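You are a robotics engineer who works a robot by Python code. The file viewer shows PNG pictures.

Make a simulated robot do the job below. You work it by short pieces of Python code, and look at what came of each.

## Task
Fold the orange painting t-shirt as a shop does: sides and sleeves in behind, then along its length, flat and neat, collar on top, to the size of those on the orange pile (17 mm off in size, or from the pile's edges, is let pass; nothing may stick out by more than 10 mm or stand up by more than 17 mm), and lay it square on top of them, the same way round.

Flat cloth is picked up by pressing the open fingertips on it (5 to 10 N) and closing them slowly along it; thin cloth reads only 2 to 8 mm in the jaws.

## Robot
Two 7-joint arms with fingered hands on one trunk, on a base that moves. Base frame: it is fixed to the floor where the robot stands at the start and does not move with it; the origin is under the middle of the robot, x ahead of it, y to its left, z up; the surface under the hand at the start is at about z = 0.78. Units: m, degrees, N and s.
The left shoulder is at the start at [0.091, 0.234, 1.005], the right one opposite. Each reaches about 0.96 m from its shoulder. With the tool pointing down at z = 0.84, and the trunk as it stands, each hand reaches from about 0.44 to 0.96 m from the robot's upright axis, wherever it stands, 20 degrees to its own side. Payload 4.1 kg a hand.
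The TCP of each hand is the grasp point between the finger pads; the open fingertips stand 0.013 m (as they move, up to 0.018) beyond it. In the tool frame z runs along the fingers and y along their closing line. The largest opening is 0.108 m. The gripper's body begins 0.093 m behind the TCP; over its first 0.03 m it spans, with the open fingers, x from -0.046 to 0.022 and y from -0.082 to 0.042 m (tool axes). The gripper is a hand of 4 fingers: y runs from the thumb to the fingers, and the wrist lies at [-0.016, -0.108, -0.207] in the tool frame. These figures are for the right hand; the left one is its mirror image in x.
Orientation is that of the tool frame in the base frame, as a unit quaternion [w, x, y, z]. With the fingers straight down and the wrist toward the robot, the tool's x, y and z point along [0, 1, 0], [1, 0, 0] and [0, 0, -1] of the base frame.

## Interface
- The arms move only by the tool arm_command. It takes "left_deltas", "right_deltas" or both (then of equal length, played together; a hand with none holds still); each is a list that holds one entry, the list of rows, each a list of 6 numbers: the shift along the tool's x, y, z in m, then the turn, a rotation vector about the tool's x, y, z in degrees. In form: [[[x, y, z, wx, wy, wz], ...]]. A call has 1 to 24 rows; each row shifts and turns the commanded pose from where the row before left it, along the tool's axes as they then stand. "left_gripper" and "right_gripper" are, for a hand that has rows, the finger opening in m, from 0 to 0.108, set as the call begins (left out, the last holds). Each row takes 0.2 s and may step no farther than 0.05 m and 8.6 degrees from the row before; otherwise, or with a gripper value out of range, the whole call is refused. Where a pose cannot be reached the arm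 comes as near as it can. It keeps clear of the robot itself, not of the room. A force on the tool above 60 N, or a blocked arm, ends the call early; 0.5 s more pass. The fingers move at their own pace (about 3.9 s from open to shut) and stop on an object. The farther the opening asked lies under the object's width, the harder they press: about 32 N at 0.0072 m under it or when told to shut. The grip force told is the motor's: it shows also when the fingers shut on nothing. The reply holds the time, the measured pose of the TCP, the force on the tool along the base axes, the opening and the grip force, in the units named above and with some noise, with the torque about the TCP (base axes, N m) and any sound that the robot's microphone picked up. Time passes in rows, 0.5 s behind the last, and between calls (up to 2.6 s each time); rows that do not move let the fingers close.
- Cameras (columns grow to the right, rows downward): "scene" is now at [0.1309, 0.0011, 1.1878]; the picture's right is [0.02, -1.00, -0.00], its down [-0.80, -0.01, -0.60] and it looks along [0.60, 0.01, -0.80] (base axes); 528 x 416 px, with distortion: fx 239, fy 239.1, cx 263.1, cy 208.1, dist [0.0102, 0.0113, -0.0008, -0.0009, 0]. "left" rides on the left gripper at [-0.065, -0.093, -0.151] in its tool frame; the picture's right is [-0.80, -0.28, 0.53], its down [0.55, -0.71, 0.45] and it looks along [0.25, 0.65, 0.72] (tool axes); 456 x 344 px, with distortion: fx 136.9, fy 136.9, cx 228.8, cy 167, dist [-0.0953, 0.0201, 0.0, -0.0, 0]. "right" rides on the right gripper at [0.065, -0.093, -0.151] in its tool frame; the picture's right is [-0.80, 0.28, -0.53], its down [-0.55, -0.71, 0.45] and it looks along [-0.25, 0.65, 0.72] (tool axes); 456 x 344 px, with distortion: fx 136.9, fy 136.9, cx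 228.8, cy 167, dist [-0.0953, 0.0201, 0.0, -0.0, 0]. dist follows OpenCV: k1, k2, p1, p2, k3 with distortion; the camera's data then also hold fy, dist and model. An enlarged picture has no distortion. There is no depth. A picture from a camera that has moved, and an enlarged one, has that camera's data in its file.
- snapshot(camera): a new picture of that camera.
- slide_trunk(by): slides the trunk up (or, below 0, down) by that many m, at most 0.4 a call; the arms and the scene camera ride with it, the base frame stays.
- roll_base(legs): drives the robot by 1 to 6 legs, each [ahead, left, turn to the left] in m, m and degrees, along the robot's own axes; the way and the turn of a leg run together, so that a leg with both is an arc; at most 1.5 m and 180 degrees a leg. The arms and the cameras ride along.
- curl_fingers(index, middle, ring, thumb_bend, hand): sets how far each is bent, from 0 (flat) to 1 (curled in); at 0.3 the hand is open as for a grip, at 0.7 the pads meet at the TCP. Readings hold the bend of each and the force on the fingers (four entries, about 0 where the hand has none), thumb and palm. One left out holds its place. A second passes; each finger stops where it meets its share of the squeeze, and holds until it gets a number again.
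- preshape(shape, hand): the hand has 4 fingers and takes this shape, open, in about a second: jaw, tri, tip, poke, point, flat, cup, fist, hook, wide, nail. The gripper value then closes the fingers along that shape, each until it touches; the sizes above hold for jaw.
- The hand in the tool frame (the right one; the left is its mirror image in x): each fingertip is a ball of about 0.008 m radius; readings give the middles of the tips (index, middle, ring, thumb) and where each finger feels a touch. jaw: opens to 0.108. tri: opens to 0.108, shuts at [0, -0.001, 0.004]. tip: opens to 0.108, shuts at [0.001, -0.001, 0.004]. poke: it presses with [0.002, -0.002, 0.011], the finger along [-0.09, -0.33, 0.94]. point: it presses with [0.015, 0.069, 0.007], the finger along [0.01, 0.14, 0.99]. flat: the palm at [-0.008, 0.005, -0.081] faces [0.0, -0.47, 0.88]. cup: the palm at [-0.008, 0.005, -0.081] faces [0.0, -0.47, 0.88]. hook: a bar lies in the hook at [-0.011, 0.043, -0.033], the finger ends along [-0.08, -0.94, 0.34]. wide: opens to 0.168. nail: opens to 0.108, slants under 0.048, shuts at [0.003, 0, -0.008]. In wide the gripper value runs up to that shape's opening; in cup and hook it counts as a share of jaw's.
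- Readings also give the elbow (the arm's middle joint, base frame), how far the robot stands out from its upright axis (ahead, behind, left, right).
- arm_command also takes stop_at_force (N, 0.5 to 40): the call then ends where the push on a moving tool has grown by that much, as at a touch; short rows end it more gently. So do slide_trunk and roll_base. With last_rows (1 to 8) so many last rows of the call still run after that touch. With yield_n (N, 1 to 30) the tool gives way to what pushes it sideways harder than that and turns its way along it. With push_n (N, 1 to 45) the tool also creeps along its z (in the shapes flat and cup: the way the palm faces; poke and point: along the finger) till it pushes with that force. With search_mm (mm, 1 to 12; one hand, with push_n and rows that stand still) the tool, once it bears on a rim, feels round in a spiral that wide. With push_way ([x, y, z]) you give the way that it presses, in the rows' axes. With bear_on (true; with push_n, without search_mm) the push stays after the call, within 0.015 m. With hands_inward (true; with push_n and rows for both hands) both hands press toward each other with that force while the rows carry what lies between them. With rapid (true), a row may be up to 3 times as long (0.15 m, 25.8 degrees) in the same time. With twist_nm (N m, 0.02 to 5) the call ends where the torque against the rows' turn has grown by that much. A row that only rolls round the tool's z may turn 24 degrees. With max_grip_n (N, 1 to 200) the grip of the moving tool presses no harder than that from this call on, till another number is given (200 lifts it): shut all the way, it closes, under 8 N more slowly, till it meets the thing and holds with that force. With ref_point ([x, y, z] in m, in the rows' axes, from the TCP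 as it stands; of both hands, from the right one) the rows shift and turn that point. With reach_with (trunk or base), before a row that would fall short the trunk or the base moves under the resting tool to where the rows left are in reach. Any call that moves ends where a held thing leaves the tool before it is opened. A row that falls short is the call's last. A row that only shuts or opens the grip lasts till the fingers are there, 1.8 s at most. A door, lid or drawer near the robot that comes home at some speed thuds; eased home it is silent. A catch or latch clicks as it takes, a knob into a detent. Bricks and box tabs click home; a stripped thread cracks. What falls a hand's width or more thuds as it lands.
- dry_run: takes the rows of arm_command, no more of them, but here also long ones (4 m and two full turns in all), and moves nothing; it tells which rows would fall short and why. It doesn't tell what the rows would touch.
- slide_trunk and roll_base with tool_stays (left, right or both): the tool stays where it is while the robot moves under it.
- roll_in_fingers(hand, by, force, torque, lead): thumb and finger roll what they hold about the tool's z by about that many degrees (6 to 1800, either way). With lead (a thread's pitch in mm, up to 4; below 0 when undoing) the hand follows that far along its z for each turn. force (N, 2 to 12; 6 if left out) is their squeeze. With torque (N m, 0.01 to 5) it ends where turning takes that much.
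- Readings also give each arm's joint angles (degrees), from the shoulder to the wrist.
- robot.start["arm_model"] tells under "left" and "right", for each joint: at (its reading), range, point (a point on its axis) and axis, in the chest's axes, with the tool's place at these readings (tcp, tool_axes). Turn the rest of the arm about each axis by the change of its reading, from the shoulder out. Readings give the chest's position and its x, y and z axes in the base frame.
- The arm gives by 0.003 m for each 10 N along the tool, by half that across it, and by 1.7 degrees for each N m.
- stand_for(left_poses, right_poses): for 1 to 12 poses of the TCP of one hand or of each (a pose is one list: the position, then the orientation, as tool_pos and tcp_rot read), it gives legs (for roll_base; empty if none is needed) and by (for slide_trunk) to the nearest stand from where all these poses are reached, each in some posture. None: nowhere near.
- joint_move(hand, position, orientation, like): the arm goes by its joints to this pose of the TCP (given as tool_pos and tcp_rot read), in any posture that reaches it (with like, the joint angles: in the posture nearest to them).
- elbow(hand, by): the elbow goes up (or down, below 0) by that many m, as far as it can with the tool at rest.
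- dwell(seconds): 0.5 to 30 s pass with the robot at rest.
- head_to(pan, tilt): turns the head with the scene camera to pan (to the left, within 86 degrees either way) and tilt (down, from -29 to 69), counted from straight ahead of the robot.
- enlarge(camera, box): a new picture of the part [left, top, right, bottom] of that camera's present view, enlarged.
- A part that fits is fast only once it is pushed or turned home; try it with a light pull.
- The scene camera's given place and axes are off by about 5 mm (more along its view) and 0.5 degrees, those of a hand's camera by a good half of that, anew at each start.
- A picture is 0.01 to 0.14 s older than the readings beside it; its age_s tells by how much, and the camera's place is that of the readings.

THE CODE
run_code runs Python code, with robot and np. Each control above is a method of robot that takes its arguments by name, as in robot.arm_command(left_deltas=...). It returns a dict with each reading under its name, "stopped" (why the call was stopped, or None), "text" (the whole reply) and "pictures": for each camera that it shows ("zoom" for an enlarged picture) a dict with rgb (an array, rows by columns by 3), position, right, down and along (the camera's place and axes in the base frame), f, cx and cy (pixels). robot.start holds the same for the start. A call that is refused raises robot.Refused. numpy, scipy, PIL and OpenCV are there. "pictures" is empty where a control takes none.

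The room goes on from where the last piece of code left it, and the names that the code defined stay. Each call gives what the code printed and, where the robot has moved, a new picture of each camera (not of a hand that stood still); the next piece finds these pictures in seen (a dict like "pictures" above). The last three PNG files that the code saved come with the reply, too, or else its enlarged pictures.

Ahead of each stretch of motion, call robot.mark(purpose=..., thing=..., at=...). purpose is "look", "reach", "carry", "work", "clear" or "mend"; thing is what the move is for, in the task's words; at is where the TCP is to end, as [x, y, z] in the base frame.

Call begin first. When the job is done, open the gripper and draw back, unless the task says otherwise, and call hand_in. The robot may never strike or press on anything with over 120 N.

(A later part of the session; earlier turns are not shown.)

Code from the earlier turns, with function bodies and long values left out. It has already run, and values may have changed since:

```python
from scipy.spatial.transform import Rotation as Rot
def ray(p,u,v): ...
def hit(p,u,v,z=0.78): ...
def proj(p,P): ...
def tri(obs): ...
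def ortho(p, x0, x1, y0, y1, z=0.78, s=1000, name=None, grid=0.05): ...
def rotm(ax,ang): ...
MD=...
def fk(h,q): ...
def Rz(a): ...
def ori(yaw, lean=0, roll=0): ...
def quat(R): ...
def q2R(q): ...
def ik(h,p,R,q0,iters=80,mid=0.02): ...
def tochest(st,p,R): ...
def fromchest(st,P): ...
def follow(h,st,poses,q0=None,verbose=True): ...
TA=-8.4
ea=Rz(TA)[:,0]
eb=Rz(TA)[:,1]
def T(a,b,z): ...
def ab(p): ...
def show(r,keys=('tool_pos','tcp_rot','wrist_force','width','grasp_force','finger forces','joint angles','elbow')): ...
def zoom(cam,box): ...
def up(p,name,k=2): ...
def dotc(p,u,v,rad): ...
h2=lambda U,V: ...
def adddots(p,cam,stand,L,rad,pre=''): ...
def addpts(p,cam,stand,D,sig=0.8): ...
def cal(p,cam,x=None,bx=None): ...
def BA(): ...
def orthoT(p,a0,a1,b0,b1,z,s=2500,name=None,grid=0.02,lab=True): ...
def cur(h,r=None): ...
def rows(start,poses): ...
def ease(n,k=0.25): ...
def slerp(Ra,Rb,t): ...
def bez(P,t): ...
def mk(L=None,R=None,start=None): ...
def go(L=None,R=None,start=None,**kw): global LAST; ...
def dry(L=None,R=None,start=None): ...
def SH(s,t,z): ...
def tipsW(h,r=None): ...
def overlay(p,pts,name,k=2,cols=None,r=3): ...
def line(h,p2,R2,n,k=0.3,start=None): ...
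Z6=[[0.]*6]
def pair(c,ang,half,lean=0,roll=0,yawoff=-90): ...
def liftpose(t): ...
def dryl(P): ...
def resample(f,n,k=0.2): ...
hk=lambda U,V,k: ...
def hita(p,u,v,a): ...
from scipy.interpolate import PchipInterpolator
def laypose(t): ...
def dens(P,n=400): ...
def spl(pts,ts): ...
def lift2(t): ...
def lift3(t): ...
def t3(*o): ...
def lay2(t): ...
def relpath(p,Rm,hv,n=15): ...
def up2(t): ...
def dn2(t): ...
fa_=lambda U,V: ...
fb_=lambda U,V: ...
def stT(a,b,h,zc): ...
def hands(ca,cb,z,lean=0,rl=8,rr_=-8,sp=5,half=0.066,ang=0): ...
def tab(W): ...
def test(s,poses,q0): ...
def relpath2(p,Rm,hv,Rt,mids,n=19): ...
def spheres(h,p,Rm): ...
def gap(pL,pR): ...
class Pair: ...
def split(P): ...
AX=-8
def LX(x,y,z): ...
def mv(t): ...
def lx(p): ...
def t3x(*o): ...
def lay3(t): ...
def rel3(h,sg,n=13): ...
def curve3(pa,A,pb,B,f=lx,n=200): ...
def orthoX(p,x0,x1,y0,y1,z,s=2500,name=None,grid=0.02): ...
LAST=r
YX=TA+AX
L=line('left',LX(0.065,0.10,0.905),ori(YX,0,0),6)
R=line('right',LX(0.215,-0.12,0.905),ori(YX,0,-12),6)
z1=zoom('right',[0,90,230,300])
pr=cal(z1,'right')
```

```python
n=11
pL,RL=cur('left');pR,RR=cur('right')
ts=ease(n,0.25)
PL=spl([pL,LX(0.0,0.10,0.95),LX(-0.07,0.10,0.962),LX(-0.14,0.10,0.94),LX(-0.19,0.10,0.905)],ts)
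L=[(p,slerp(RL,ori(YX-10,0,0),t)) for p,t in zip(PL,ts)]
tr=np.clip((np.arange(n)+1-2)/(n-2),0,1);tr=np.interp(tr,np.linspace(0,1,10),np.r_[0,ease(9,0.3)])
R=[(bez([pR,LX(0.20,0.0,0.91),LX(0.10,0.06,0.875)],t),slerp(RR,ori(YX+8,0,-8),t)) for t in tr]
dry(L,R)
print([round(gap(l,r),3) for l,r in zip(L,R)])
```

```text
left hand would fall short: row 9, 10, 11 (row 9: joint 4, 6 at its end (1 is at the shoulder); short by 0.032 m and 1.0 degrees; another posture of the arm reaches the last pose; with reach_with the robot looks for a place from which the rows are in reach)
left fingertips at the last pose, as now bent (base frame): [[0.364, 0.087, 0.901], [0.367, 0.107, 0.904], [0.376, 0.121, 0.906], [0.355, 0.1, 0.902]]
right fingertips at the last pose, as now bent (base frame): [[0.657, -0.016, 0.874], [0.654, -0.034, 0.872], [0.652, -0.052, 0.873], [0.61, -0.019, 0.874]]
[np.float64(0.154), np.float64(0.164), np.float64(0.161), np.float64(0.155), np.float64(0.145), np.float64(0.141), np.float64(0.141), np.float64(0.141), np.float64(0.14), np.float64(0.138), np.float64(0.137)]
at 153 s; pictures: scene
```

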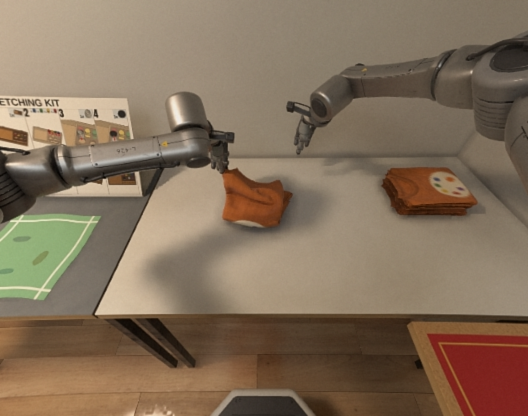

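```python
print(MD['left']['rng'].T); print(MD['right']['rng'].T)
def tilt(Rm,ang,axis=None):
    # ang>0: top leans toward the robot (-a)
    return Rot.from_rotvec(-np.radians(ang)*(eb if axis is None else axis)).as_matrix()@Rm
ST=(LAST['robot x, y, heading'][0],LAST['robot x, y, heading'][1],LAST['robot x, y, heading'][2],LAST['chest position'][2])
QQ=[LAST['left_joint angles'],LAST['right_joint angles']]
for yl,yr in[(-45,-30),(-70,-45)]:
    print(yl,yr)
    P=[((LX(-0.07,0.10,0.96),ori(YX-20)),(LX(0.16,0.0,0.90),ori(YX+8,0,-8))),
       ((LX(-0.17,0.10,0.915),ori(YX-35)),(LX(0.085,0.085,0.80),ori(YX+8,0,-8))),
       ((T(0.48,0.20,1.04),tilt(ori(TA+yl+5),10)),(T(0.66,-0.03,1.0),tilt(ori(TA+yr/2),10))),
       ((T(0.66,0.19,1.16),tilt(ori(TA+yl),20)),(T(0.66,-0.17,1.16),tilt(ori(TA+yr),20))),
       ((T(0.75,0.19,1.16),tilt(ori(TA+yl),20)),(T(0.75,-0.17,1.16),tilt(ori(TA+yr),20))),
       ((T(0.6,0.19,0.98),tilt(ori(TA+yl),10)),(T(0.6,-0.17,0.98),tilt(ori(TA+yr),10))),
       ((T(0.40,0.19,0.81),tilt(ori(TA+yl),0)),(T(0.40,-0.17,0.81),tilt(ori(TA+yr),0)))]
    test(ST,P,QQ)
```

```text
[[ -66.  -23. -147.    2. -164. -115. -172.]
 [ 170.  147.  147.  144.  164.  115.  172.]]
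[[ -66.  -23. -147.    2. -164. -115. -172.]
 [ 170.  147.  147.  144.  164.  115.  172.]]
-45 -30
l err 0.000 [ 70.  66. -66. 132.  58. -67.  59.] sh [-0.03  0.23  1.14] elb [0.23 0.51 1.15] wr [0.37 0.2  1.17]
l err 0.044 [ 56.  74. -62. 142.  54. -61.  49.] sh [-0.03  0.23  1.14] elb [0.17 0.56 1.12] wr [0.32 0.25 1.12]
l err 0.000 [ 68.  79. -54. 132.  70. -57.  35.] sh [-0.03  0.23  1.14] elb [0.17 0.56 1.18] wr [0.37 0.28 1.23]
l err 0.000 [ 82.  60. -52.  94.  79. -60.   5.] sh [-0.03  0.23  1.15] elb [0.27 0.46 1.2 ] wr [0.52 0.28 1.34]
l err 0.000 [ 85.  45. -46.  67.  78. -63. -12.] sh [-0.03  0.23  1.15] elb [0.32 0.38 1.19] wr [0.61 0.28 1.34]
l err 0.000 [ 64.  61. -52. 107.  71. -57.  14.] sh [-0.03  0.23  1.14] elb [0.24 0.5  1.11] wr [0.5  0.28 1.18]
l err 0.000 [ 39.  69. -58. 134.  48. -53.  33.] sh [-0.04  0.23  1.13] elb [0.14 0.56 1.04] wr [0.33 0.28 1.02]
r err 0.000 [  93.   29.  -92.   57. -100.   49. -122.] sh [-0.03 -0.24  1.15] elb [ 0.35 -0.28  1.19] wr [ 0.57 -0.04  1.11]
r err 0.000 [  92.   17.  -98.   59. -111.   47. -102.] sh [-0.03 -0.24  1.15] elb [ 0.35 -0.21  1.15] wr [0.5  0.05 1.01]
r err 0.000 [ 107.   33.  -98.   70. -110.   64.  -96.] sh [-0.03 -0.24  1.16] elb [ 0.33 -0.28  1.28] wr [ 0.51 -0.02  1.19]
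r err 0.000 [ 115.   52.  -94.   78. -112.   73.  -92.] sh [-0.03 -0.24  1.16] elb [ 0.27 -0.38  1.35] wr [ 0.49 -0.13  1.32]
r err 0.000 [ 111.   41.  -95.   53. -108.   65. -106.] sh [-0.03 -0.24  1.16] elb [ 0.31 -0.32  1.32] wr [ 0.58 -0.13  1.32]
r err 0.000 [ 104.   51.  -97.   92. -116.   73.  -79.] sh [-0.03 -0.24  1.15] elb [ 0.3  -0.4   1.28] wr [ 0.46 -0.13  1.17]
r err 0.000 [  93.   48. -105.  120. -126.   82.  -50.] sh [-0.03 -0.24  1.15] elb [ 0.31 -0.4   1.22] wr [ 0.29 -0.13  1.02]
-70 -45
l err 0.000 [ 70.  66. -66. 132.  58. -67.  59.] sh [-0.03  0.23  1.14] elb [0.23 0.51 1.15] wr [0.37 0.2  1.17]
l err 0.044 [ 56.  74. -62. 142.  54. -61.  49.] sh [-0.03  0.23  1.14] elb [0.17 0.56 1.12] wr [0.32 0.25 1.12]
l err 0.000 [ 68.  77. -49. 124.  94. -57.  -3.] sh [-0.03  0.23  1.14] elb [0.18 0.55 1.18] wr [0.41 0.3  1.24]
l err 0.000 [ 83.  54. -44.  81.  95. -72. -31.] sh [-0.03  0.23  1.15] elb [0.29 0.44 1.2 ] wr [0.56 0.3  1.35]
l err 0.000 [ 91.  36. -36.  43.  87. -78. -52.] sh [-0.03  0.23  1.15] elb [0.34 0.32 1.22] wr [0.65 0.3  1.35]
l err 0.000 [ 64.  56. -44.  97.  90. -66. -24.] sh [-0.03  0.23  1.14] elb [0.26 0.48 1.1 ] wr [0.54 0.3  1.18]
l err 0.000 [ 40.  68. -51. 128.  76. -53.  -7.] sh [-0.04  0.23  1.13] elb [0.15 0.56 1.04] wr [0.37 0.3  1.02]
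r err 0.000 [  93.   29.  -92.   57. -100.   49. -122.] sh [-0.03 -0.24  1.15] elb [ 0.35 -0.28  1.19] wr [ 0.57 -0.04  1.11]
r err 0.000 [  92.   17.  -98.   59. -111.   47. -102.] sh [-0.03 -0.24  1.15] elb [ 0.35 -0.21  1.15] wr [0.5  0.05 1.01]
r err 0.000 [ 108.   31.  -99.   68. -109.   68.  -90.] sh [-0.03 -0.24  1.16] elb [ 0.33 -0.26  1.28] wr [ 0.52 -0.    1.19]
r err 0.000 [ 117.   47.  -98.   73. -109.   80.  -81.] sh [-0.03 -0.24  1.16] elb [ 0.28 -0.35  1.36] wr [ 0.5  -0.1   1.33]
r err 0.000 [ 113.   36.  -97.   46. -107.   73.  -95.] sh [-0.03 -0.24  1.16] elb [ 0.31 -0.29  1.32] wr [ 0.59 -0.1   1.33]
r err 0.000 [ 107.   47. -101.   87. -111.   79.  -68.] sh [-0.03 -0.24  1.16] elb [ 0.31 -0.36  1.29] wr [ 0.47 -0.1   1.17]
r err 0.000 [  98.   43. -109.  115. -116.   83.  -37.] sh [-0.03 -0.24  1.15] elb [ 0.33 -0.36  1.23] wr [ 0.31 -0.1   1.02]
at 153 s; pictures: none, as the robot has not moved
```

```python
PL=spl([pL,LX(0.0,0.10,0.95),LX(-0.07,0.10,0.962),LX(-0.13,0.10,0.945),LX(-0.17,0.10,0.92)],ts)
L=[(p,slerp(RL,ori(YX-55,0,0),t)) for p,t in zip(PL,ts)]
r=robot.dry_run(**mk(L,R));print(r['text']);print([round(float(gap(l,r_)),3) for l,r_ in zip(L,R)])
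if 'every row is in reach' in r['text']:
    robot.mark(purpose='mend',thing='orange painting t-shirt: open the hem half, reach for the shoulder corner',at=[round(float(v),3) for v in L[-1][0]])
    go(L,R)
    z1=zoom('right',[130,150,300,290]); z2=zoom('scene',[195,160,315,290])
```

```text
every row is in reach
left fingertips at the last pose, as now bent (base frame): [[0.376, 0.084, 0.916], [0.392, 0.097, 0.919], [0.409, 0.1, 0.921], [0.379, 0.1, 0.917]]
right fingertips at the last pose, as now bent (base frame): [[0.657, -0.016, 0.874], [0.654, -0.034, 0.872], [0.652, -0.052, 0.873], [0.61, -0.019, 0.874]]
[0.156, 0.163, 0.159, 0.149, 0.135, 0.125, 0.119, 0.116, 0.111, 0.107, 0.106]
t 156.5 stopped None base [-0.1198, 0.012, -8.5] chest [-0.1129, 0.0096, 1.128]
left {'tool_pos': [0.3834, 0.0918, 0.9211], 'tcp_rot': [-0.003, 0.986, 0.165, 0.0], 'wrist_force': [-0.9, -0.7, -3.1], 'width': 0.0, 'grasp_force': 10.9, 'finger forces': [0.1, 0.0, 0.0, 0.0, 0.1, 0.0], 'joint angles': [61.9, 76.4, -63.3, 142.5, 73.1, -50.6, 21.8], 'elbow': [0.251, 0.524, 1.145]}
right {'tool_pos': [0.6326, -0.0216, 0.8772], 'tcp_rot': [-0.046, 0.757, 0.649, 0.058], 'wrist_force': [-0.5, -0.9, 0.4], 'width': 0.0302, 'grasp_force': 0.1, 'finger forces': [0.0, 0.1, 0.0, 0.1, 0.0, 0.1], 'joint angles': [106.2, 21.3, -114.7, 63.3, -90.9, 38.7, -103.0], 'elbow': [0.311, -0.259, 1.245]}
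  >> left joints allow a turn about the tool's z of: [210.0, -10.0]
  >> right joints allow a turn about the tool's z of: [70.0, -40.0]
left off mm [ 0.2 -0.9  1.1] deg [0.3 0.1 0.4]
right off mm [1.7 0.3 2.2] deg [ 0.4 -0.4 -0.4]
at 156 s; pictures: scene, right, left, 219_zoom.png, 220_zoom.png
```

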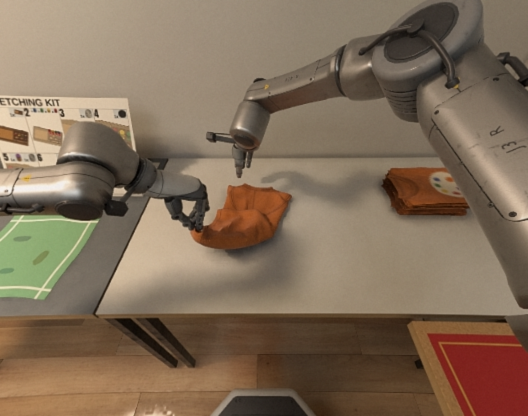

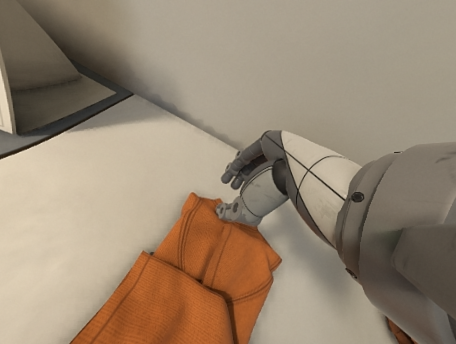

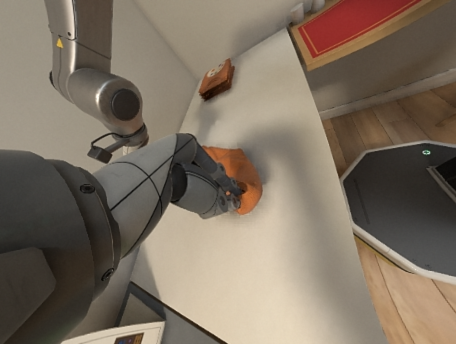

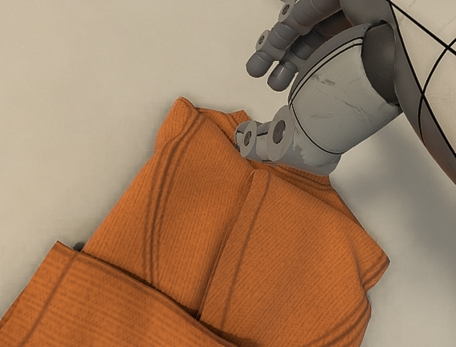

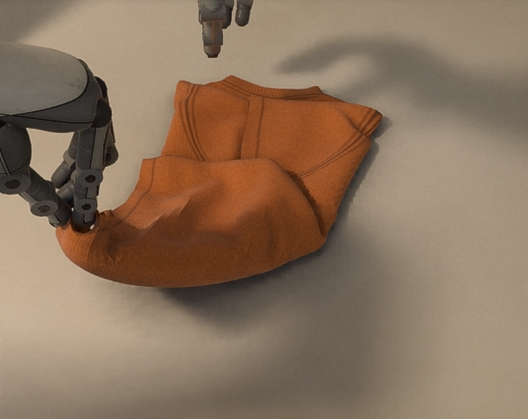

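```python
pr=cal(z1,'right');ps=cal(z2,'scene')
def t1x(*o):
    X,e=tri(list(o));return lx(X).round(4),np.round(np.array(e)*1000,1)
print('shoulder',t1x((pr,180,97),(ps,179,81)))
print('hem other corner',t1x((pr,57,241),(ps,143,159)))
print('collar tip',t1x((pr,243,110),(ps,229,76)))
print('B shoulder',t1x((pr,389,261),(ps,382,115)))
orthoX(pr,-0.02,0.17,-0.13,0.14,0.79,s=3000,name='/tmp/a.png')
```

```text
shoulder (array([0.1112, 0.1075, 0.7949]), array([0.1, 0.1]))
hem other corner (array([-0.0028,  0.1147,  0.7918]), array([0.4, 0.4]))
collar tip (array([0.1358, 0.0568, 0.7884]), array([1.5, 1.5]))
B shoulder (array([ 0.0936, -0.112 ,  0.7916]), array([0.6, 0.6]))
at 156 s; pictures: a.png
```

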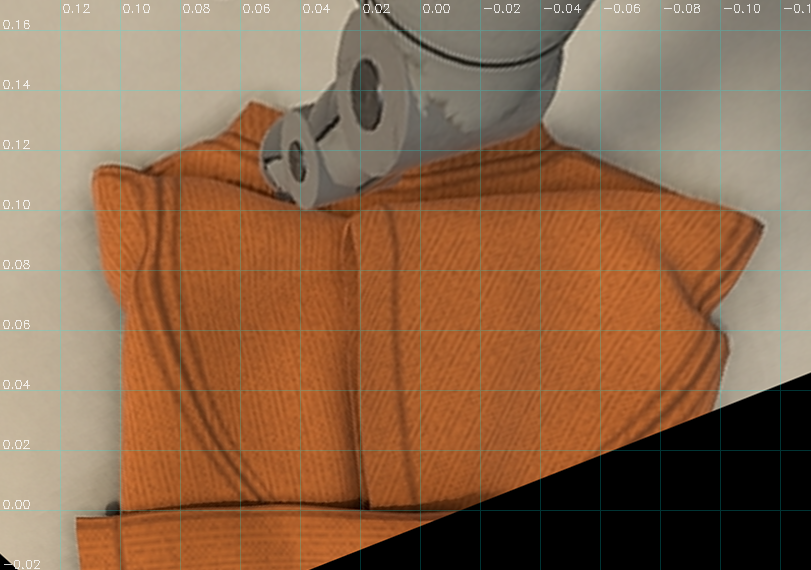

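```python
def rnd(p): return [round(float(v),3) for v in p]
pt=LX(0.071,0.086,0.803)
robot.mark(purpose='reach',thing='orange painting t-shirt: shoulder corner of the side crease',at=rnd(pt))
pR,RR=cur('right')
R=[(bez([pR,LX(0.075,0.083,0.85),pt],t),slerp(RR,ori(YX+8,0,-6),min(1,t*1.5))) for t in ease(5,0.35)]
go(None,R,right_gripper=0.036)
r=robot.arm_command(right_deltas=[[Z6]*7],push_n=7);LAST=r;show(r)
print(lx(cur('right')[0]))
z1=zoom('right',[170,150,290,260])
```

```text
t 158.0 stopped None base [-0.1198, 0.012, -8.5] chest [-0.113, 0.0099, 1.128]
left {'tool_pos': [0.3833, 0.0917, 0.9211], 'tcp_rot': [-0.003, 0.986, 0.164, 0.0], 'wrist_force': [-1.9, 0.3, -3.0], 'width': 0.0, 'grasp_force': 10.9, 'finger forces': [0.0, 0.1, 0.0, 0.1, 0.0, 0.0], 'joint angles': [61.9, 76.3, -63.3, 142.5, 73.0, -50.6, 21.9], 'elbow': [0.251, 0.523, 1.145]}
right {'tool_pos': [0.6094, 0.0104, 0.8026], 'tcp_rot': [-0.036, 0.756, 0.652, 0.037], 'wrist_force': [-1.5, -1.0, 0.7], 'width': 0.0351, 'grasp_force': 0.1, 'finger forces': [0.1, 0.0, 0.0, 0.0, 0.0, 0.1], 'joint angles': [102.9, 13.3, -117.7, 60.9, -96.5, 38.7, -94.9], 'elbow': [0.319, -0.216, 1.205]}
  >> right joints allow a turn about the tool's z of: [60.0, -30.0]
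right off mm [-1.1 -0.8 -0.4] deg [-0.   0.4 -0. ]
Traceback (most recent call last):
  File "code80", line 8, in <module>
    r=robot.arm_command(right_deltas=[[Z6]*7],push_n=7);LAST=r;show(r)
Refused: a row must be a list of 6 entries
at 158 s; pictures: scene, right
```

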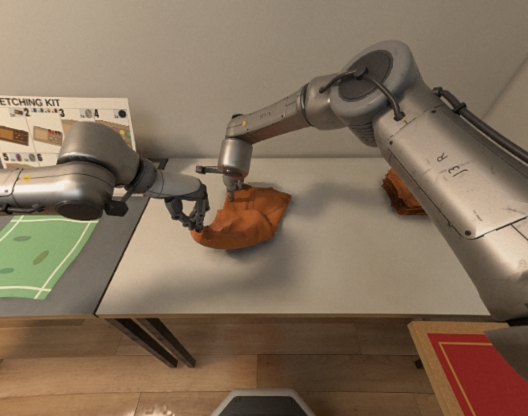

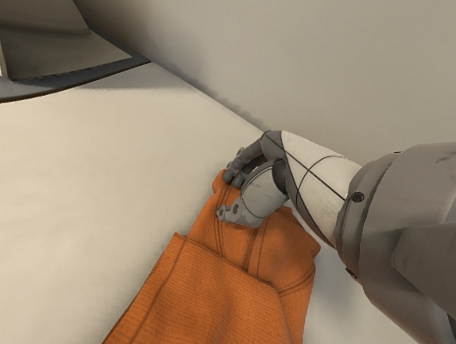

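```python
ZR=[0.0]*6
def still(n): return [[list(ZR) for _ in range(n)]]
r=robot.arm_command(right_deltas=still(7),push_n=7);LAST=r;show(r)
print(lx(cur('right')[0]))
if r['right_wrist_force'][2]>4:
    r=robot.arm_command(right_deltas=still(8),right_gripper=0,push_n=7,max_grip_n=11);LAST=r;show(r)
z1=zoom('right',[170,150,290,260])
```

```text
t 159.9 stopped None base [-0.1198, 0.012, -8.5] chest [-0.1137, 0.0101, 1.128]
left {'tool_pos': [0.3831, 0.092, 0.9211], 'tcp_rot': [-0.003, 0.986, 0.165, 0.0], 'wrist_force': [-2.0, 0.3, -3.4], 'width': 0.0, 'grasp_force': 11.4, 'finger forces': [0.0, 0.0, 0.0, 0.0, 0.1, 0.1], 'joint angles': [61.9, 76.3, -63.3, 142.4, 73.0, -50.6, 21.8], 'elbow': [0.251, 0.523, 1.145]}
right {'tool_pos': [0.6101, 0.011, 0.7975], 'tcp_rot': [-0.034, 0.755, 0.653, 0.039], 'wrist_force': [-0.4, -0.2, 7.2], 'width': 0.0365, 'grasp_force': 0.2, 'finger forces': [0.0, 0.0, 0.0, 0.0, 0.1, 0.0], 'joint angles': [102.5, 12.8, -117.9, 60.4, -97.2, 38.4, -94.5], 'elbow': [0.319, -0.214, 1.201]}
  >> right joints allow a turn about the tool's z of: [60.0, -30.0]
[0.0707 0.0857 0.7975]
t 163.8 stopped None base [-0.1198, 0.012, -8.5] chest [-0.114, 0.01, 1.128]
left {'tool_pos': [0.383, 0.0918, 0.9213], 'tcp_rot': [-0.003, 0.986, 0.164, 0.0], 'wrist_force': [-1.3, 0.2, -4.1], 'width': 0.0, 'grasp_force': 11.5, 'finger forces': [0.1, 0.0, 0.1, 0.0, 0.0, 0.0], 'joint angles': [61.9, 76.3, -63.3, 142.4, 73.1, -50.6, 21.8], 'elbow': [0.251, 0.523, 1.145]}
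right {'tool_pos': [0.6098, 0.0113, 0.7982], 'tcp_rot': [-0.036, 0.756, 0.653, 0.037], 'wrist_force': [-2.2, -0.9, 7.2], 'width': 0.0, 'grasp_force': 11.3, 'finger forces': [0.0, 0.0, 0.1, 0.0, 0.0, 0.0], 'joint angles': [102.3, 12.8, -117.7, 60.2, -96.7, 38.5, -95.1], 'elbow': [0.319, -0.215, 1.201]}
  >> right joints allow a turn about the tool's z of: [60.0, -30.0]
at 164 s; pictures: scene, right, 226_zoom.png
```

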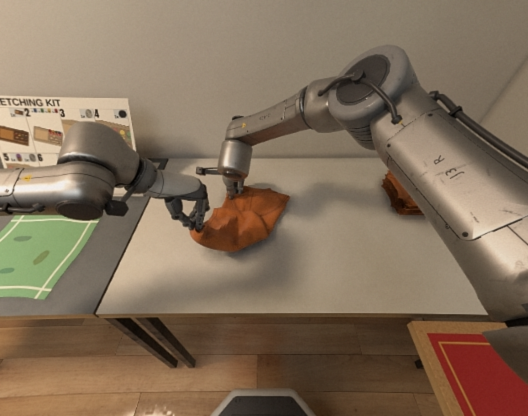

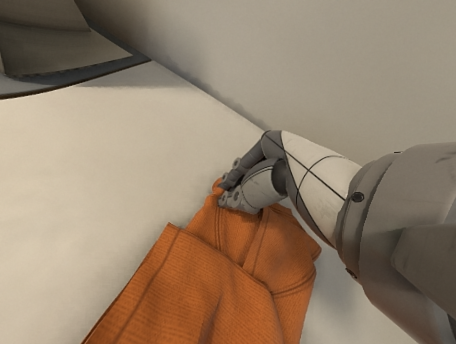

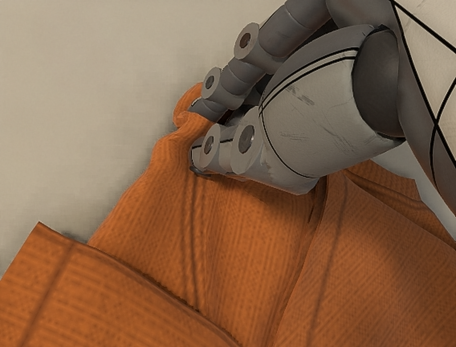

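```python
pL,RL=cur('left');pR,RR=cur('right')
aL,aR=ab(pL),ab(pR);print(aL,aR)
C0=(aL+aR)/2;ph0=np.degrees(np.arctan2(*(aR-aL)[[1,0]]));d0=np.linalg.norm((aR-aL)[:2])
RL1=tilt(ori(TA-65),8);RR1=tilt(ori(TA-50),8)
def f(t):
    u=np.interp(t,[0,0.15,1],[0,0.06,1])
    C=C0[:2]+(np.array([0.55,0.015])-C0[:2])*t
    ph=np.radians(ph0+(-90-ph0)*u);d=d0+(0.31-d0)*min(1,t*1.3);v=np.array([np.cos(ph),np.sin(ph)])*d/2
    s=1-(1-t)**1.5
    zl=aL[2]+(1.16-aL[2])*t;zr=aR[2]+(1.16-aR[2])*s
    return (T(*(C-v),zl),slerp(RL,RL1,t)),(T(*(C+v),zr),slerp(RR,RR1,u))
P=resample(f,16,0.25)
L=[p[0] for p in P];R=[p[1] for p in P]
print([round(float(np.linalg.norm(l[0]-r_[0])),3) for l,r_ in P]);print([round(float(gap(l,r_)),3) for l,r_ in P])
dry(L,R)
```

```text
[0.3655 0.1468 0.9213] [0.6016 0.1003 0.7982]
[0.27, 0.269, 0.267, 0.267, 0.268, 0.271, 0.275, 0.28, 0.287, 0.295, 0.303, 0.31, 0.31, 0.31, 0.31, 0.31]
[0.051, 0.055, 0.063, 0.074, 0.087, 0.097, 0.107, 0.118, 0.13, 0.141, 0.153, 0.161, 0.161, 0.16, 0.158, 0.157]
every row is in reach
left fingertips at the last pose, as now bent (base frame): [[0.562, 0.08, 1.154], [0.578, 0.092, 1.158], [0.594, 0.095, 1.163], [0.566, 0.096, 1.155]]
right fingertips at the last pose, as now bent (base frame): [[0.535, -0.219, 1.154], [0.519, -0.23, 1.153], [0.501, -0.233, 1.155], [0.518, -0.209, 1.151]]
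at 164 s; pictures: scene
```

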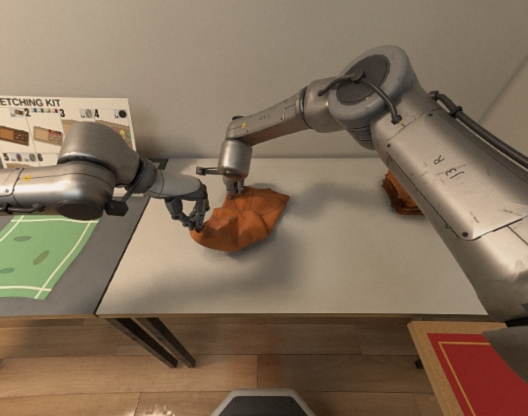

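```python
robot.mark(purpose='mend',thing='orange painting t-shirt: hang it by one side crease so that the other side falls open',at=rnd(R[-1][0]))
go(L[:5],R[:5])
z2=zoom('scene',[185,140,315,280])
```

```text
t 165.5 stopped None base [-0.1198, 0.012, -8.5] chest [-0.1125, 0.01, 1.1279]
left {'tool_pos': [0.3949, 0.0909, 0.9707], 'tcp_rot': [0.004, 0.987, 0.16, 0.011], 'wrist_force': [-2.9, -0.7, -2.7], 'width': 0.0, 'grasp_force': 11.0, 'finger forces': [0.0, 0.0, 0.0, 0.0, 0.0, 0.0], 'joint angles': [67.5, 78.2, -59.6, 141.4, 82.1, -52.3, 19.0], 'elbow': [0.25, 0.522, 1.174]}
right {'tool_pos': [0.6197, -0.0367, 0.904], 'tcp_rot': [-0.027, 0.791, 0.61, 0.04], 'wrist_force': [-0.6, 0.1, -0.7], 'width': 0.0, 'grasp_force': 11.0, 'finger forces': [0.0, 0.1, 0.0, 0.0, 0.0, 0.0], 'joint angles': [110.4, 22.5, -115.2, 67.1, -91.8, 45.7, -96.6], 'elbow': [0.303, -0.257, 1.274]}
  >> left joints allow a turn about the tool's z of: [210.0, -10.0]
  >> right joints allow a turn about the tool's z of: [70.0, -40.0]
left off mm [ 0.8 -0.1 -1. ] deg [-0.3  0.3  0. ]
right off mm [-0.1  0.7 -2.6] deg [-0.1  0.   0. ]
at 166 s; pictures: scene, right, left, 231_zoom.png
```

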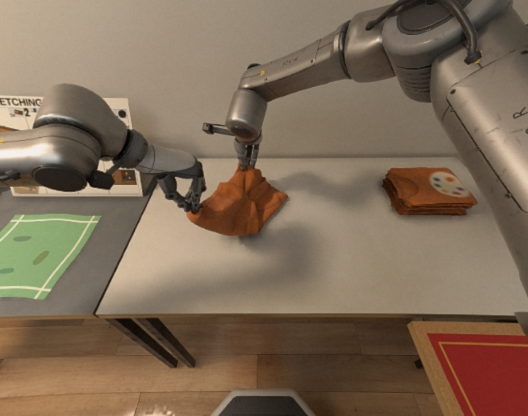

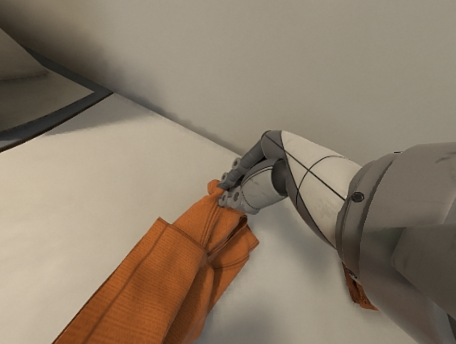

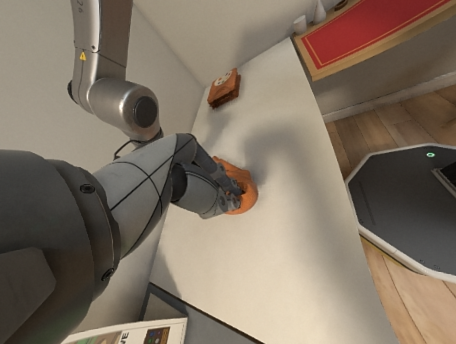

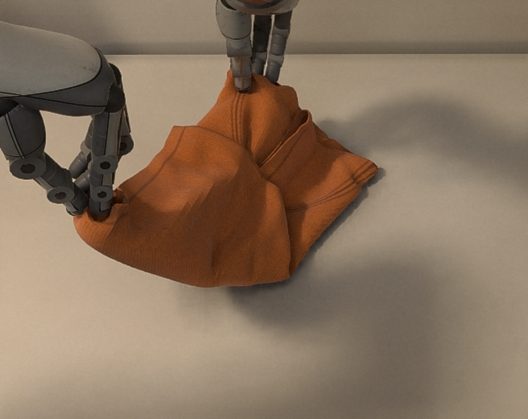

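```python
go(L[5:],R[5:])
z2=zoom('scene',[150,70,380,270])
```

```text
t 168.5 stopped None base [-0.1198, 0.012, -8.5] chest [-0.1131, 0.009, 1.1277]
left {'tool_pos': [0.567, 0.0864, 1.161], 'tcp_rot': [0.018, 0.987, 0.141, 0.069], 'wrist_force': [-4.1, -0.3, -3.9], 'width': 0.0, 'grasp_force': 11.4, 'finger forces': [0.0, 0.1, 0.0, 0.0, 0.1, 0.0], 'joint angles': [87.9, 66.3, -52.8, 101.3, 105.1, -70.0, -9.0], 'elbow': [0.312, 0.442, 1.237]}
right {'tool_pos': [0.5226, -0.2198, 1.1604], 'tcp_rot': [0.031, 0.959, 0.272, 0.066], 'wrist_force': [-2.0, 0.4, -0.2], 'width': 0.0, 'grasp_force': 11.1, 'finger forces': [0.0, 0.1, 0.0, 0.0, 0.0, 0.0], 'joint angles': [137.4, 44.3, -122.3, 83.8, -80.4, 78.0, -75.1], 'elbow': [0.171, -0.336, 1.446]}
  >> left joints allow a turn about the tool's z of: [100.0, -210.0]
  >> right joints allow a turn about the tool's z of: [90.0, -80.0]
left off mm [-1.9 -1.4  1. ] deg [ 0.3 -0.2 -0.3]
right off mm [-1.  -1.   0.4] deg [-0.2 -0.3  0.1]
at 169 s; pictures: scene, right, left, 234_zoom.png
```

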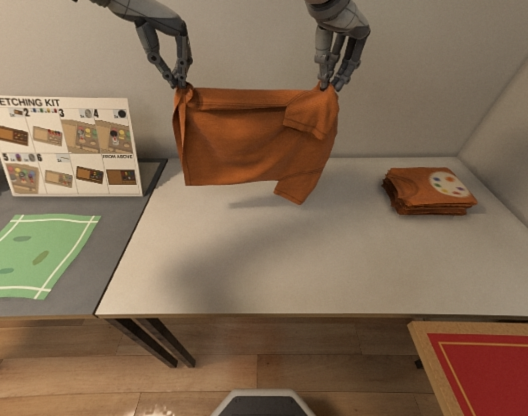

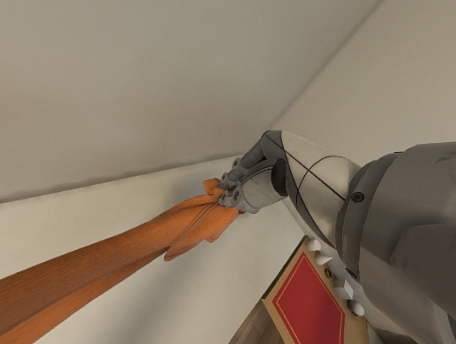

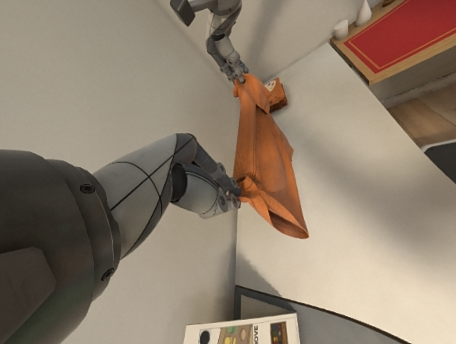

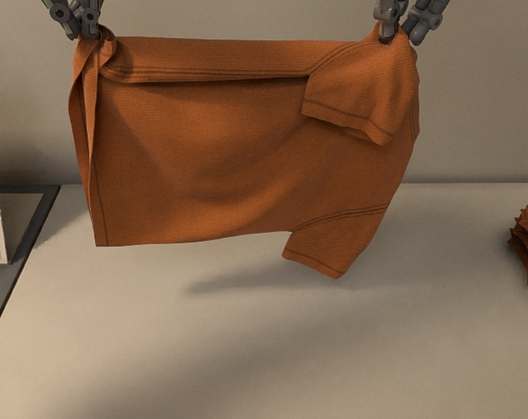

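```python
ps=cal(z2,'scene')
def hitA(p,u,v,a0):
    d=ray(p,u,v);o=np.array(p['position']);return ab(o+d*(a0-o@ea)/(d@ea))
for n,uv in [('sleeve tip',(338,279)),('sleeve low',(282,256)),('hem B',(96,246)),('armpit',(292,231)),('crease',(220,38)),('seam',(220,80)),('collar1',(419,130)),('collar2',(416,55))]:
    print(n,hitA(ps,*uv,0.55))
RLc=cur('left')[1];RRc=cur('right')[1]
key=np.array([[0.55,1.16],[0.66,1.175],[0.745,1.17],[0.755,1.14],[0.725,1.095],[0.66,1.03],[0.52,0.905],[0.43,0.835],[0.385,0.812]])
sk=np.r_[0,np.cumsum(np.linalg.norm(np.diff(key,axis=0),axis=1))];sk/=sk[-1];print(sk.round(2))
ip=PchipInterpolator(sk,key)
def f(t):
    a,z=ip(t)
    tl=np.interp(t,[0,0.25,0.45,1],[8,20,20,0])
    yl=np.interp(t,[0,0.35,0.8,1],[-65,-68,-115,-120]);yr=np.interp(t,[0,1],[-50,-50])
    return (T(a,0.17,z),tilt(ori(TA+yl),tl)),(T(a,-0.14,z),tilt(ori(TA+yr),tl))
P=resample(f,24,0.15)
L=[p[0] for p in P];R=[p[1] for p in P]
dry(L,R)
```

```text
sleeve tip [ 0.55   -0.1224  0.8011]
sleeve low [ 0.55   -0.0371  0.8479]
hem B [0.55   0.2262 0.8667]
armpit [ 0.55   -0.0496  0.8945]
crease [0.55   0.0332 1.1462]
seam [0.55   0.0359 1.1035]
collar1 [ 0.55   -0.1891  1.045 ]
collar2 [ 0.55   -0.1672  1.1291]
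[0.   0.15 0.27 0.31 0.39 0.51 0.77 0.93 1.  ]
every row is in reach
left fingertips at the last pose, as now bent (base frame): [[0.396, 0.113, 0.807], [0.416, 0.106, 0.809], [0.428, 0.094, 0.812], [0.411, 0.119, 0.808]]
right fingertips at the last pose, as now bent (base frame): [[0.372, -0.193, 0.807], [0.355, -0.204, 0.808], [0.338, -0.208, 0.812], [0.356, -0.184, 0.808]]
at 171 s; pictures: scene
```

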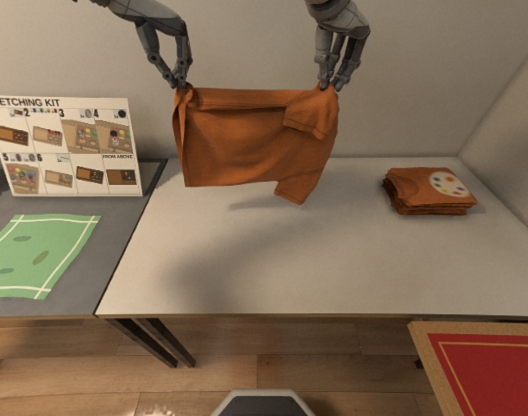

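```python
robot.mark(purpose='mend',thing='orange painting t-shirt: lay it out flat with one side open',at=rnd(R[-1][0]))
go(L,R)
z2=zoom('scene',[150,140,380,290])
```

```text
t 175.9 stopped None base [-0.1198, 0.012, -8.5] chest [-0.1131, 0.0092, 1.1275]
left {'tool_pos': [0.4064, 0.1107, 0.8119], 'tcp_rot': [0.001, 0.945, -0.326, 0.002], 'wrist_force': [-0.7, 0.2, -4.1], 'width': 0.0, 'grasp_force': 10.4, 'finger forces': [0.0, 0.1, 0.1, 0.0, 0.0, 0.0], 'joint angles': [56.2, 61.4, -59.4, 115.3, 110.6, -69.9, -62.8], 'elbow': [0.294, 0.471, 1.067]}
right {'tool_pos': [0.3594, -0.194, 0.8117], 'tcp_rot': [0.0, 0.963, 0.271, -0.002], 'wrist_force': [-2.5, -0.6, 0.7], 'width': 0.0, 'grasp_force': 11.4, 'finger forces': [0.0, 0.0, 0.0, 0.0, 0.0, 0.1], 'joint angles': [114.0, 27.8, -127.2, 113.0, -101.8, 67.4, -23.5], 'elbow': [0.289, -0.287, 1.302]}
  >> left joints allow a turn about the tool's z of: [150.0, -190.0]
  >> right joints allow a turn about the tool's z of: [360.0, -180.0]
left off mm [ 0.7 -1.2 -0.1] deg [-0.2 -0.2  0.3]
right off mm [-1.   0.7 -0.3] deg [-0.1  0.2 -0.2]
at 176 s; pictures: scene, right, left, 239_zoom.png
```

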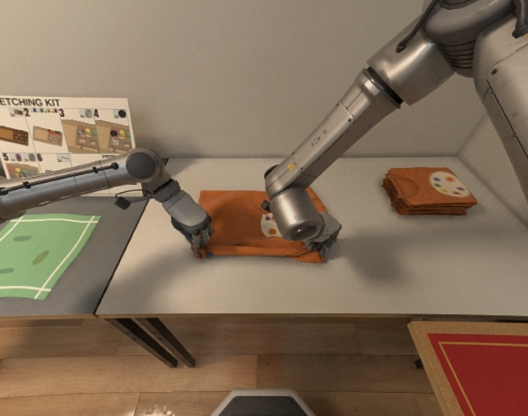

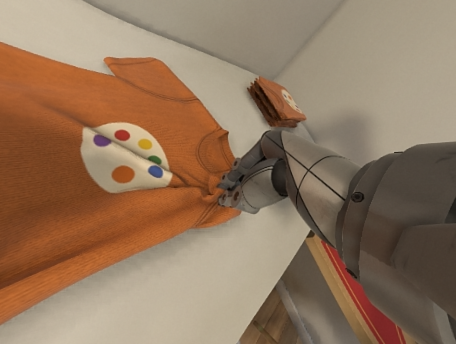

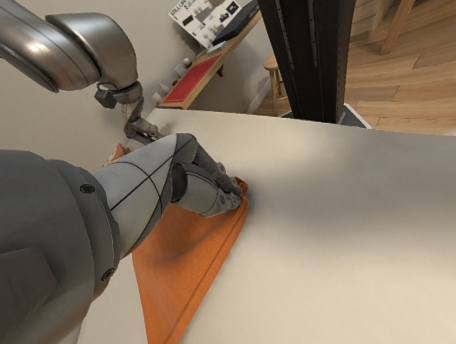

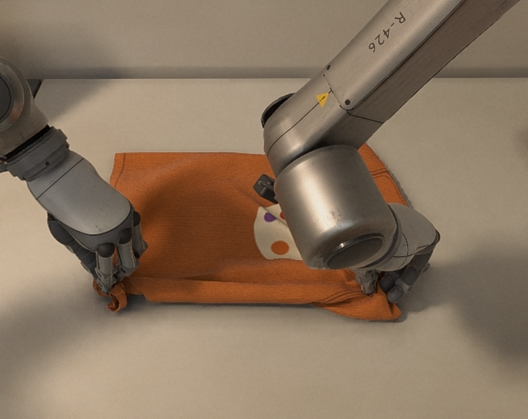

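```python
pL,RL=cur('left');pR,RR=cur('right')
eL=T(0.575,0.195,0.885);eR=T(0.575,-0.165,0.885)
n=17;ts=ease(n,0.15)
tr=np.interp(np.arange(1,n+1),[0,1,2,n-1,n],[0,0.01,0.05,0.97,1])
L=[(pL,RL)]*4+[(bez([pL,pL+[0,0,0.11],eL+[0,0,0.02],eL],t),slerp(RL,ori(TA-2,0,6),u)) for t,u in zip(ts,tr)]
R=[(pR,RR)]*4+[(bez([pR,pR+[0,0,0.11],eR+[0,0,0.02],eR],t),slerp(RR,ori(TA,0,-6),u)) for t,u in zip(ts,tr)]
r=robot.dry_run(**mk(L,R));print(r['text'])
if 'every row is in reach' in r['text']:
    robot.mark(purpose='reach',thing='orange painting t-shirt: crease line of the open side',at=rnd(eR))
    go(L,R,left_gripper=0.031,right_gripper=0.031)
    z2=zoom('scene',[160,140,380,290])
```

```text
every row is in reach
left fingertips at the last pose, as now bent (base frame): [[0.602, 0.098, 0.88], [0.596, 0.119, 0.882], [0.603, 0.135, 0.883], [0.591, 0.109, 0.881]]
right fingertips at the last pose, as now bent (base frame): [[0.553, -0.237, 0.881], [0.55, -0.257, 0.88], [0.543, -0.273, 0.882], [0.536, -0.243, 0.881]]
t 181.9 stopped None base [-0.1198, 0.012, -8.5] chest [-0.1128, 0.0084, 1.1278]
left {'tool_pos': [0.5976, 0.1083, 0.885], 'tcp_rot': [0.033, 0.768, 0.638, -0.041], 'wrist_force': [0.3, -1.7, 1.1], 'width': 0.0325, 'grasp_force': 0.0, 'finger forces': [0.0, 0.1, 0.0, 0.0, 0.0, 0.0], 'joint angles': [59.7, 59.2, -62.4, 112.4, 47.1, -67.2, 70.5], 'elbow': [0.309, 0.454, 1.074]}
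right {'tool_pos': [0.5455, -0.2472, 0.8852], 'tcp_rot': [-0.036, 0.755, 0.653, 0.042], 'wrist_force': [0.2, -1.0, 0.1], 'width': 0.0319, 'grasp_force': 0.1, 'finger forces': [0.0, 0.0, 0.0, 0.0, 0.0, 0.0], 'joint angles': [111.0, 50.2, -126.0, 91.9, -103.1, 29.0, -100.1], 'elbow': [0.232, -0.426, 1.31]}
  >> left joints allow a turn about the tool's z of: [210.0, -120.0]
  >> right joints allow a turn about the tool's z of: [340.0, -10.0]
left off mm [ 0.3 -0.6  0. ] deg [-0.   0.1 -0.2]
right off mm [0.8 0.  0.2] deg [ 0.3 -0.1  0.1]
at 182 s; pictures: scene, right, left, 243_zoom.png
```

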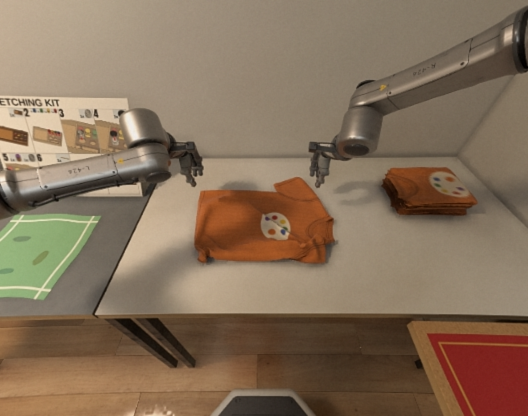

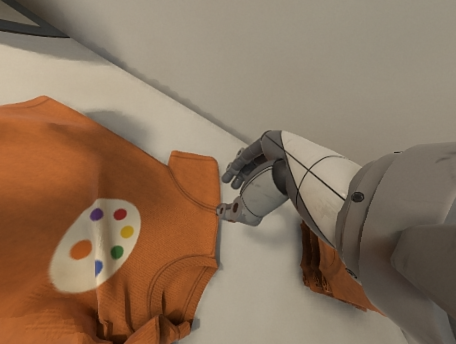

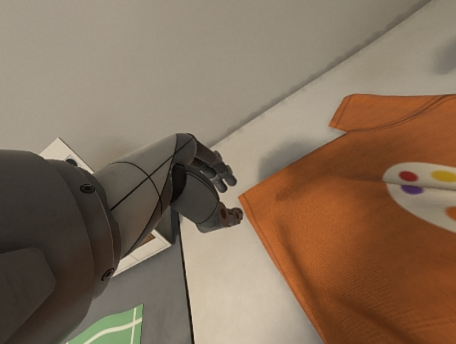

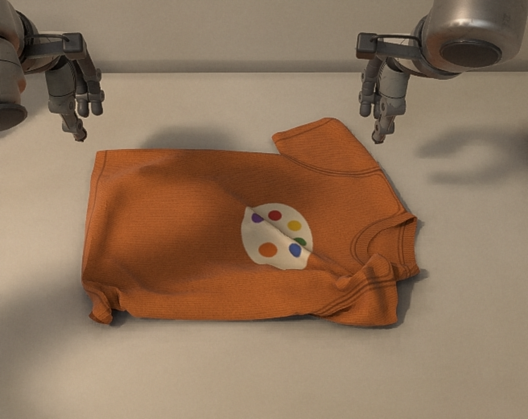

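```python
ps=cal(z2,'scene');pr=cal(seen['right'],'right');pl=cal(seen['left'],'left')
orthoT(pr,0.44,0.78,-0.27,0.0,0.784,s=2500,name='/tmp/a.png')
orthoT(pl,0.42,0.72,0.0,0.28,0.784,s=2500,name='/tmp/b.png')
orthoT(ps,0.32,0.78,-0.27,0.28,0.784,s=1800,name='/tmp/c.png')
```

```text
at 182 s; pictures: a.png, b.png, c.png
```

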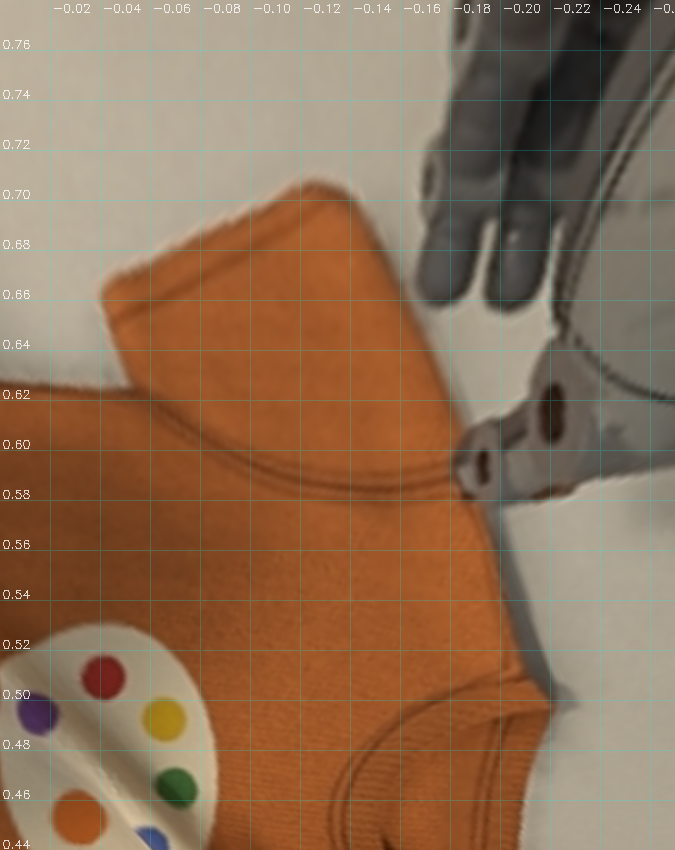

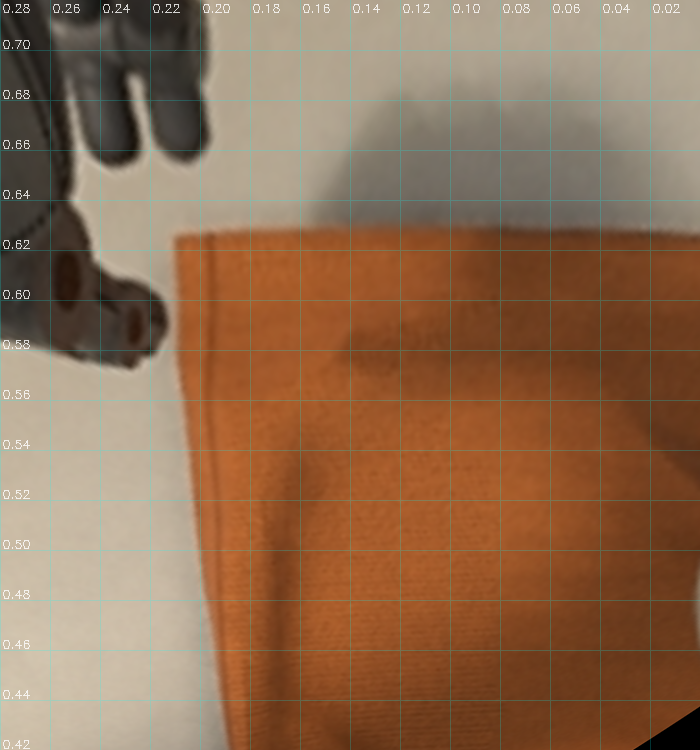

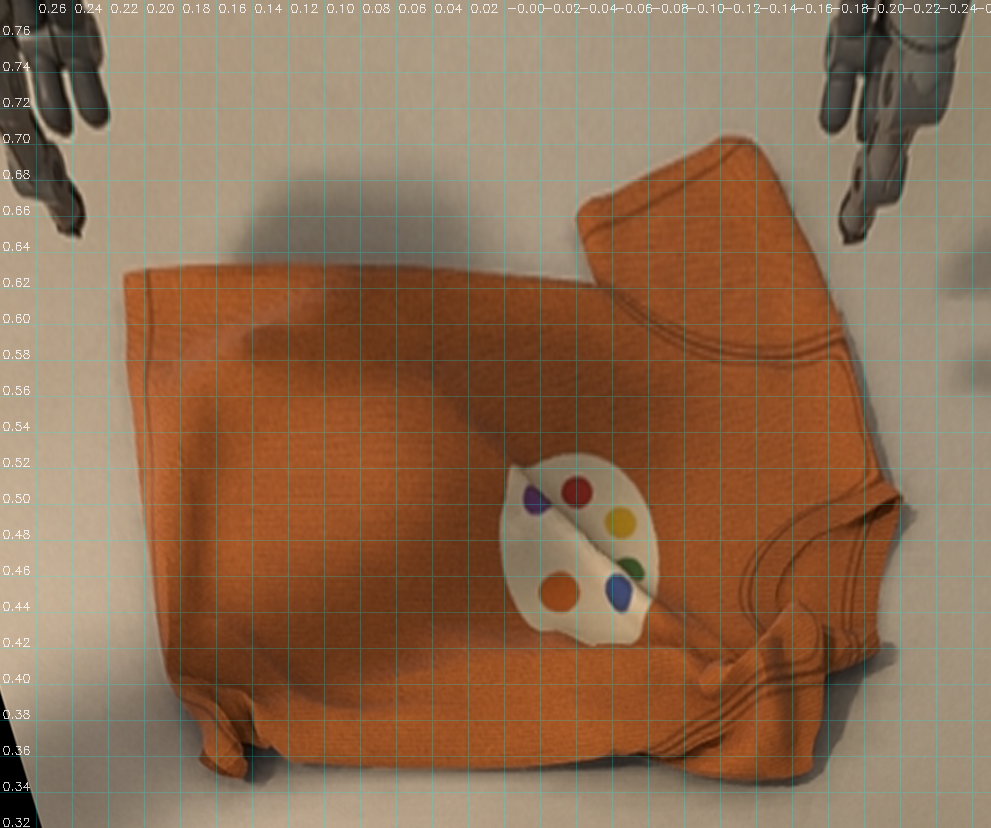

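```python
gL=T(0.546,0.173,0.7985);gR=T(0.536,-0.171,0.7985)
pL,RL=cur('left');pR,RR=cur('right')
ts=ease(6,0.35)
L=[(bez([pL,gL+[0,0,0.05],gL],t),slerp(RL,ori(TA-1,0,6),t)) for t in ts]
R=[(bez([pR,gR+[0,0,0.05],gR],t),slerp(RR,ori(TA-2,0,-6),t)) for t in ts]
robot.mark(purpose='reach',thing='orange painting t-shirt: pinch the crease line at hem and shoulder',at=rnd(gR))
go(L,R)
r=robot.arm_command(left_deltas=still(7),right_deltas=still(7),push_n=7);LAST=r;show(r)
print(ab(cur('left')[0]),ab(cur('right')[0]))
zr=zoom('right',[150,130,290,280]);zl=zoom('left',[170,120,320,270])
```

```text
t 184.2 stopped None base [-0.1198, 0.012, -8.5] chest [-0.113, 0.0083, 1.1291]
left {'tool_pos': [0.5657, 0.0912, 0.7986], 'tcp_rot': [0.036, 0.76, 0.648, -0.039], 'wrist_force': [0.1, 1.1, 2.4], 'width': 0.0325, 'grasp_force': 0.0, 'finger forces': [0.0, 0.1, 0.1, 0.1, 0.0, 0.1], 'joint angles': [51.3, 54.4, -66.2, 113.0, 33.4, -66.1, 77.8], 'elbow': [0.296, 0.446, 1.016]}
right {'tool_pos': [0.5052, -0.2466, 0.7979], 'tcp_rot': [-0.034, 0.765, 0.642, 0.04], 'wrist_force': [0.5, -1.5, 0.3], 'width': 0.0319, 'grasp_force': 0.0, 'finger forces': [0.1, 0.0, 0.1, 0.0, 0.0, 0.0], 'joint angles': [101.4, 48.7, -121.4, 98.8, -127.4, 35.8, -77.3], 'elbow': [0.25, -0.435, 1.256]}
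  >> left joints allow a turn about the tool's z of: [50.0, -110.0]
  >> right joints allow a turn about the tool's z of: [330.0, -130.0]
left off mm [ 0.3 -0.2  0.1] deg [-0.1 -0.2  0.3]
right off mm [-0.1  0.9 -0.6] deg [0.  0.  0.4]
t 185.9 stopped None base [-0.1197, 0.012, -8.5] chest [-0.1142, 0.0086, 1.1292]
left {'tool_pos': [0.5651, 0.0915, 0.7941], 'tcp_rot': [0.036, 0.76, 0.648, -0.038], 'wrist_force': [-0.6, 1.3, 5.8], 'width': 0.0331, 'grasp_force': 0.1, 'finger forces': [0.0, 0.0, 0.0, 0.0, 0.0, 0.0], 'joint angles': [50.9, 54.1, -66.3, 112.5, 32.7, -65.7, 77.8], 'elbow': [0.296, 0.4449, 1.013]}
right {'tool_pos': [0.5058, -0.2461, 0.7957], 'tcp_rot': [-0.03, 0.768, 0.639, 0.041], 'wrist_force': [0.8, -0.5, 8.4], 'width': 0.0313, 'grasp_force': 0.0, 'finger forces': [0.0, 0.0, 0.0, 0.0, 0.1, 0.0], 'joint angles': [100.8, 48.4, -120.8, 98.7, -128.6, 36.9, -76.2], 'elbow': [0.251, -0.435, 1.252]}
  >> left joints allow a turn about the tool's z of: [50.0, -110.0]
  >> right joints allow a turn about the tool's z of: [330.0, -130.0]
[0.5457 0.1731 0.7941] [ 0.5363 -0.1696  0.7957]
at 186 s; pictures: scene, right, left, 247_zoom.png, 248_zoom.png
```

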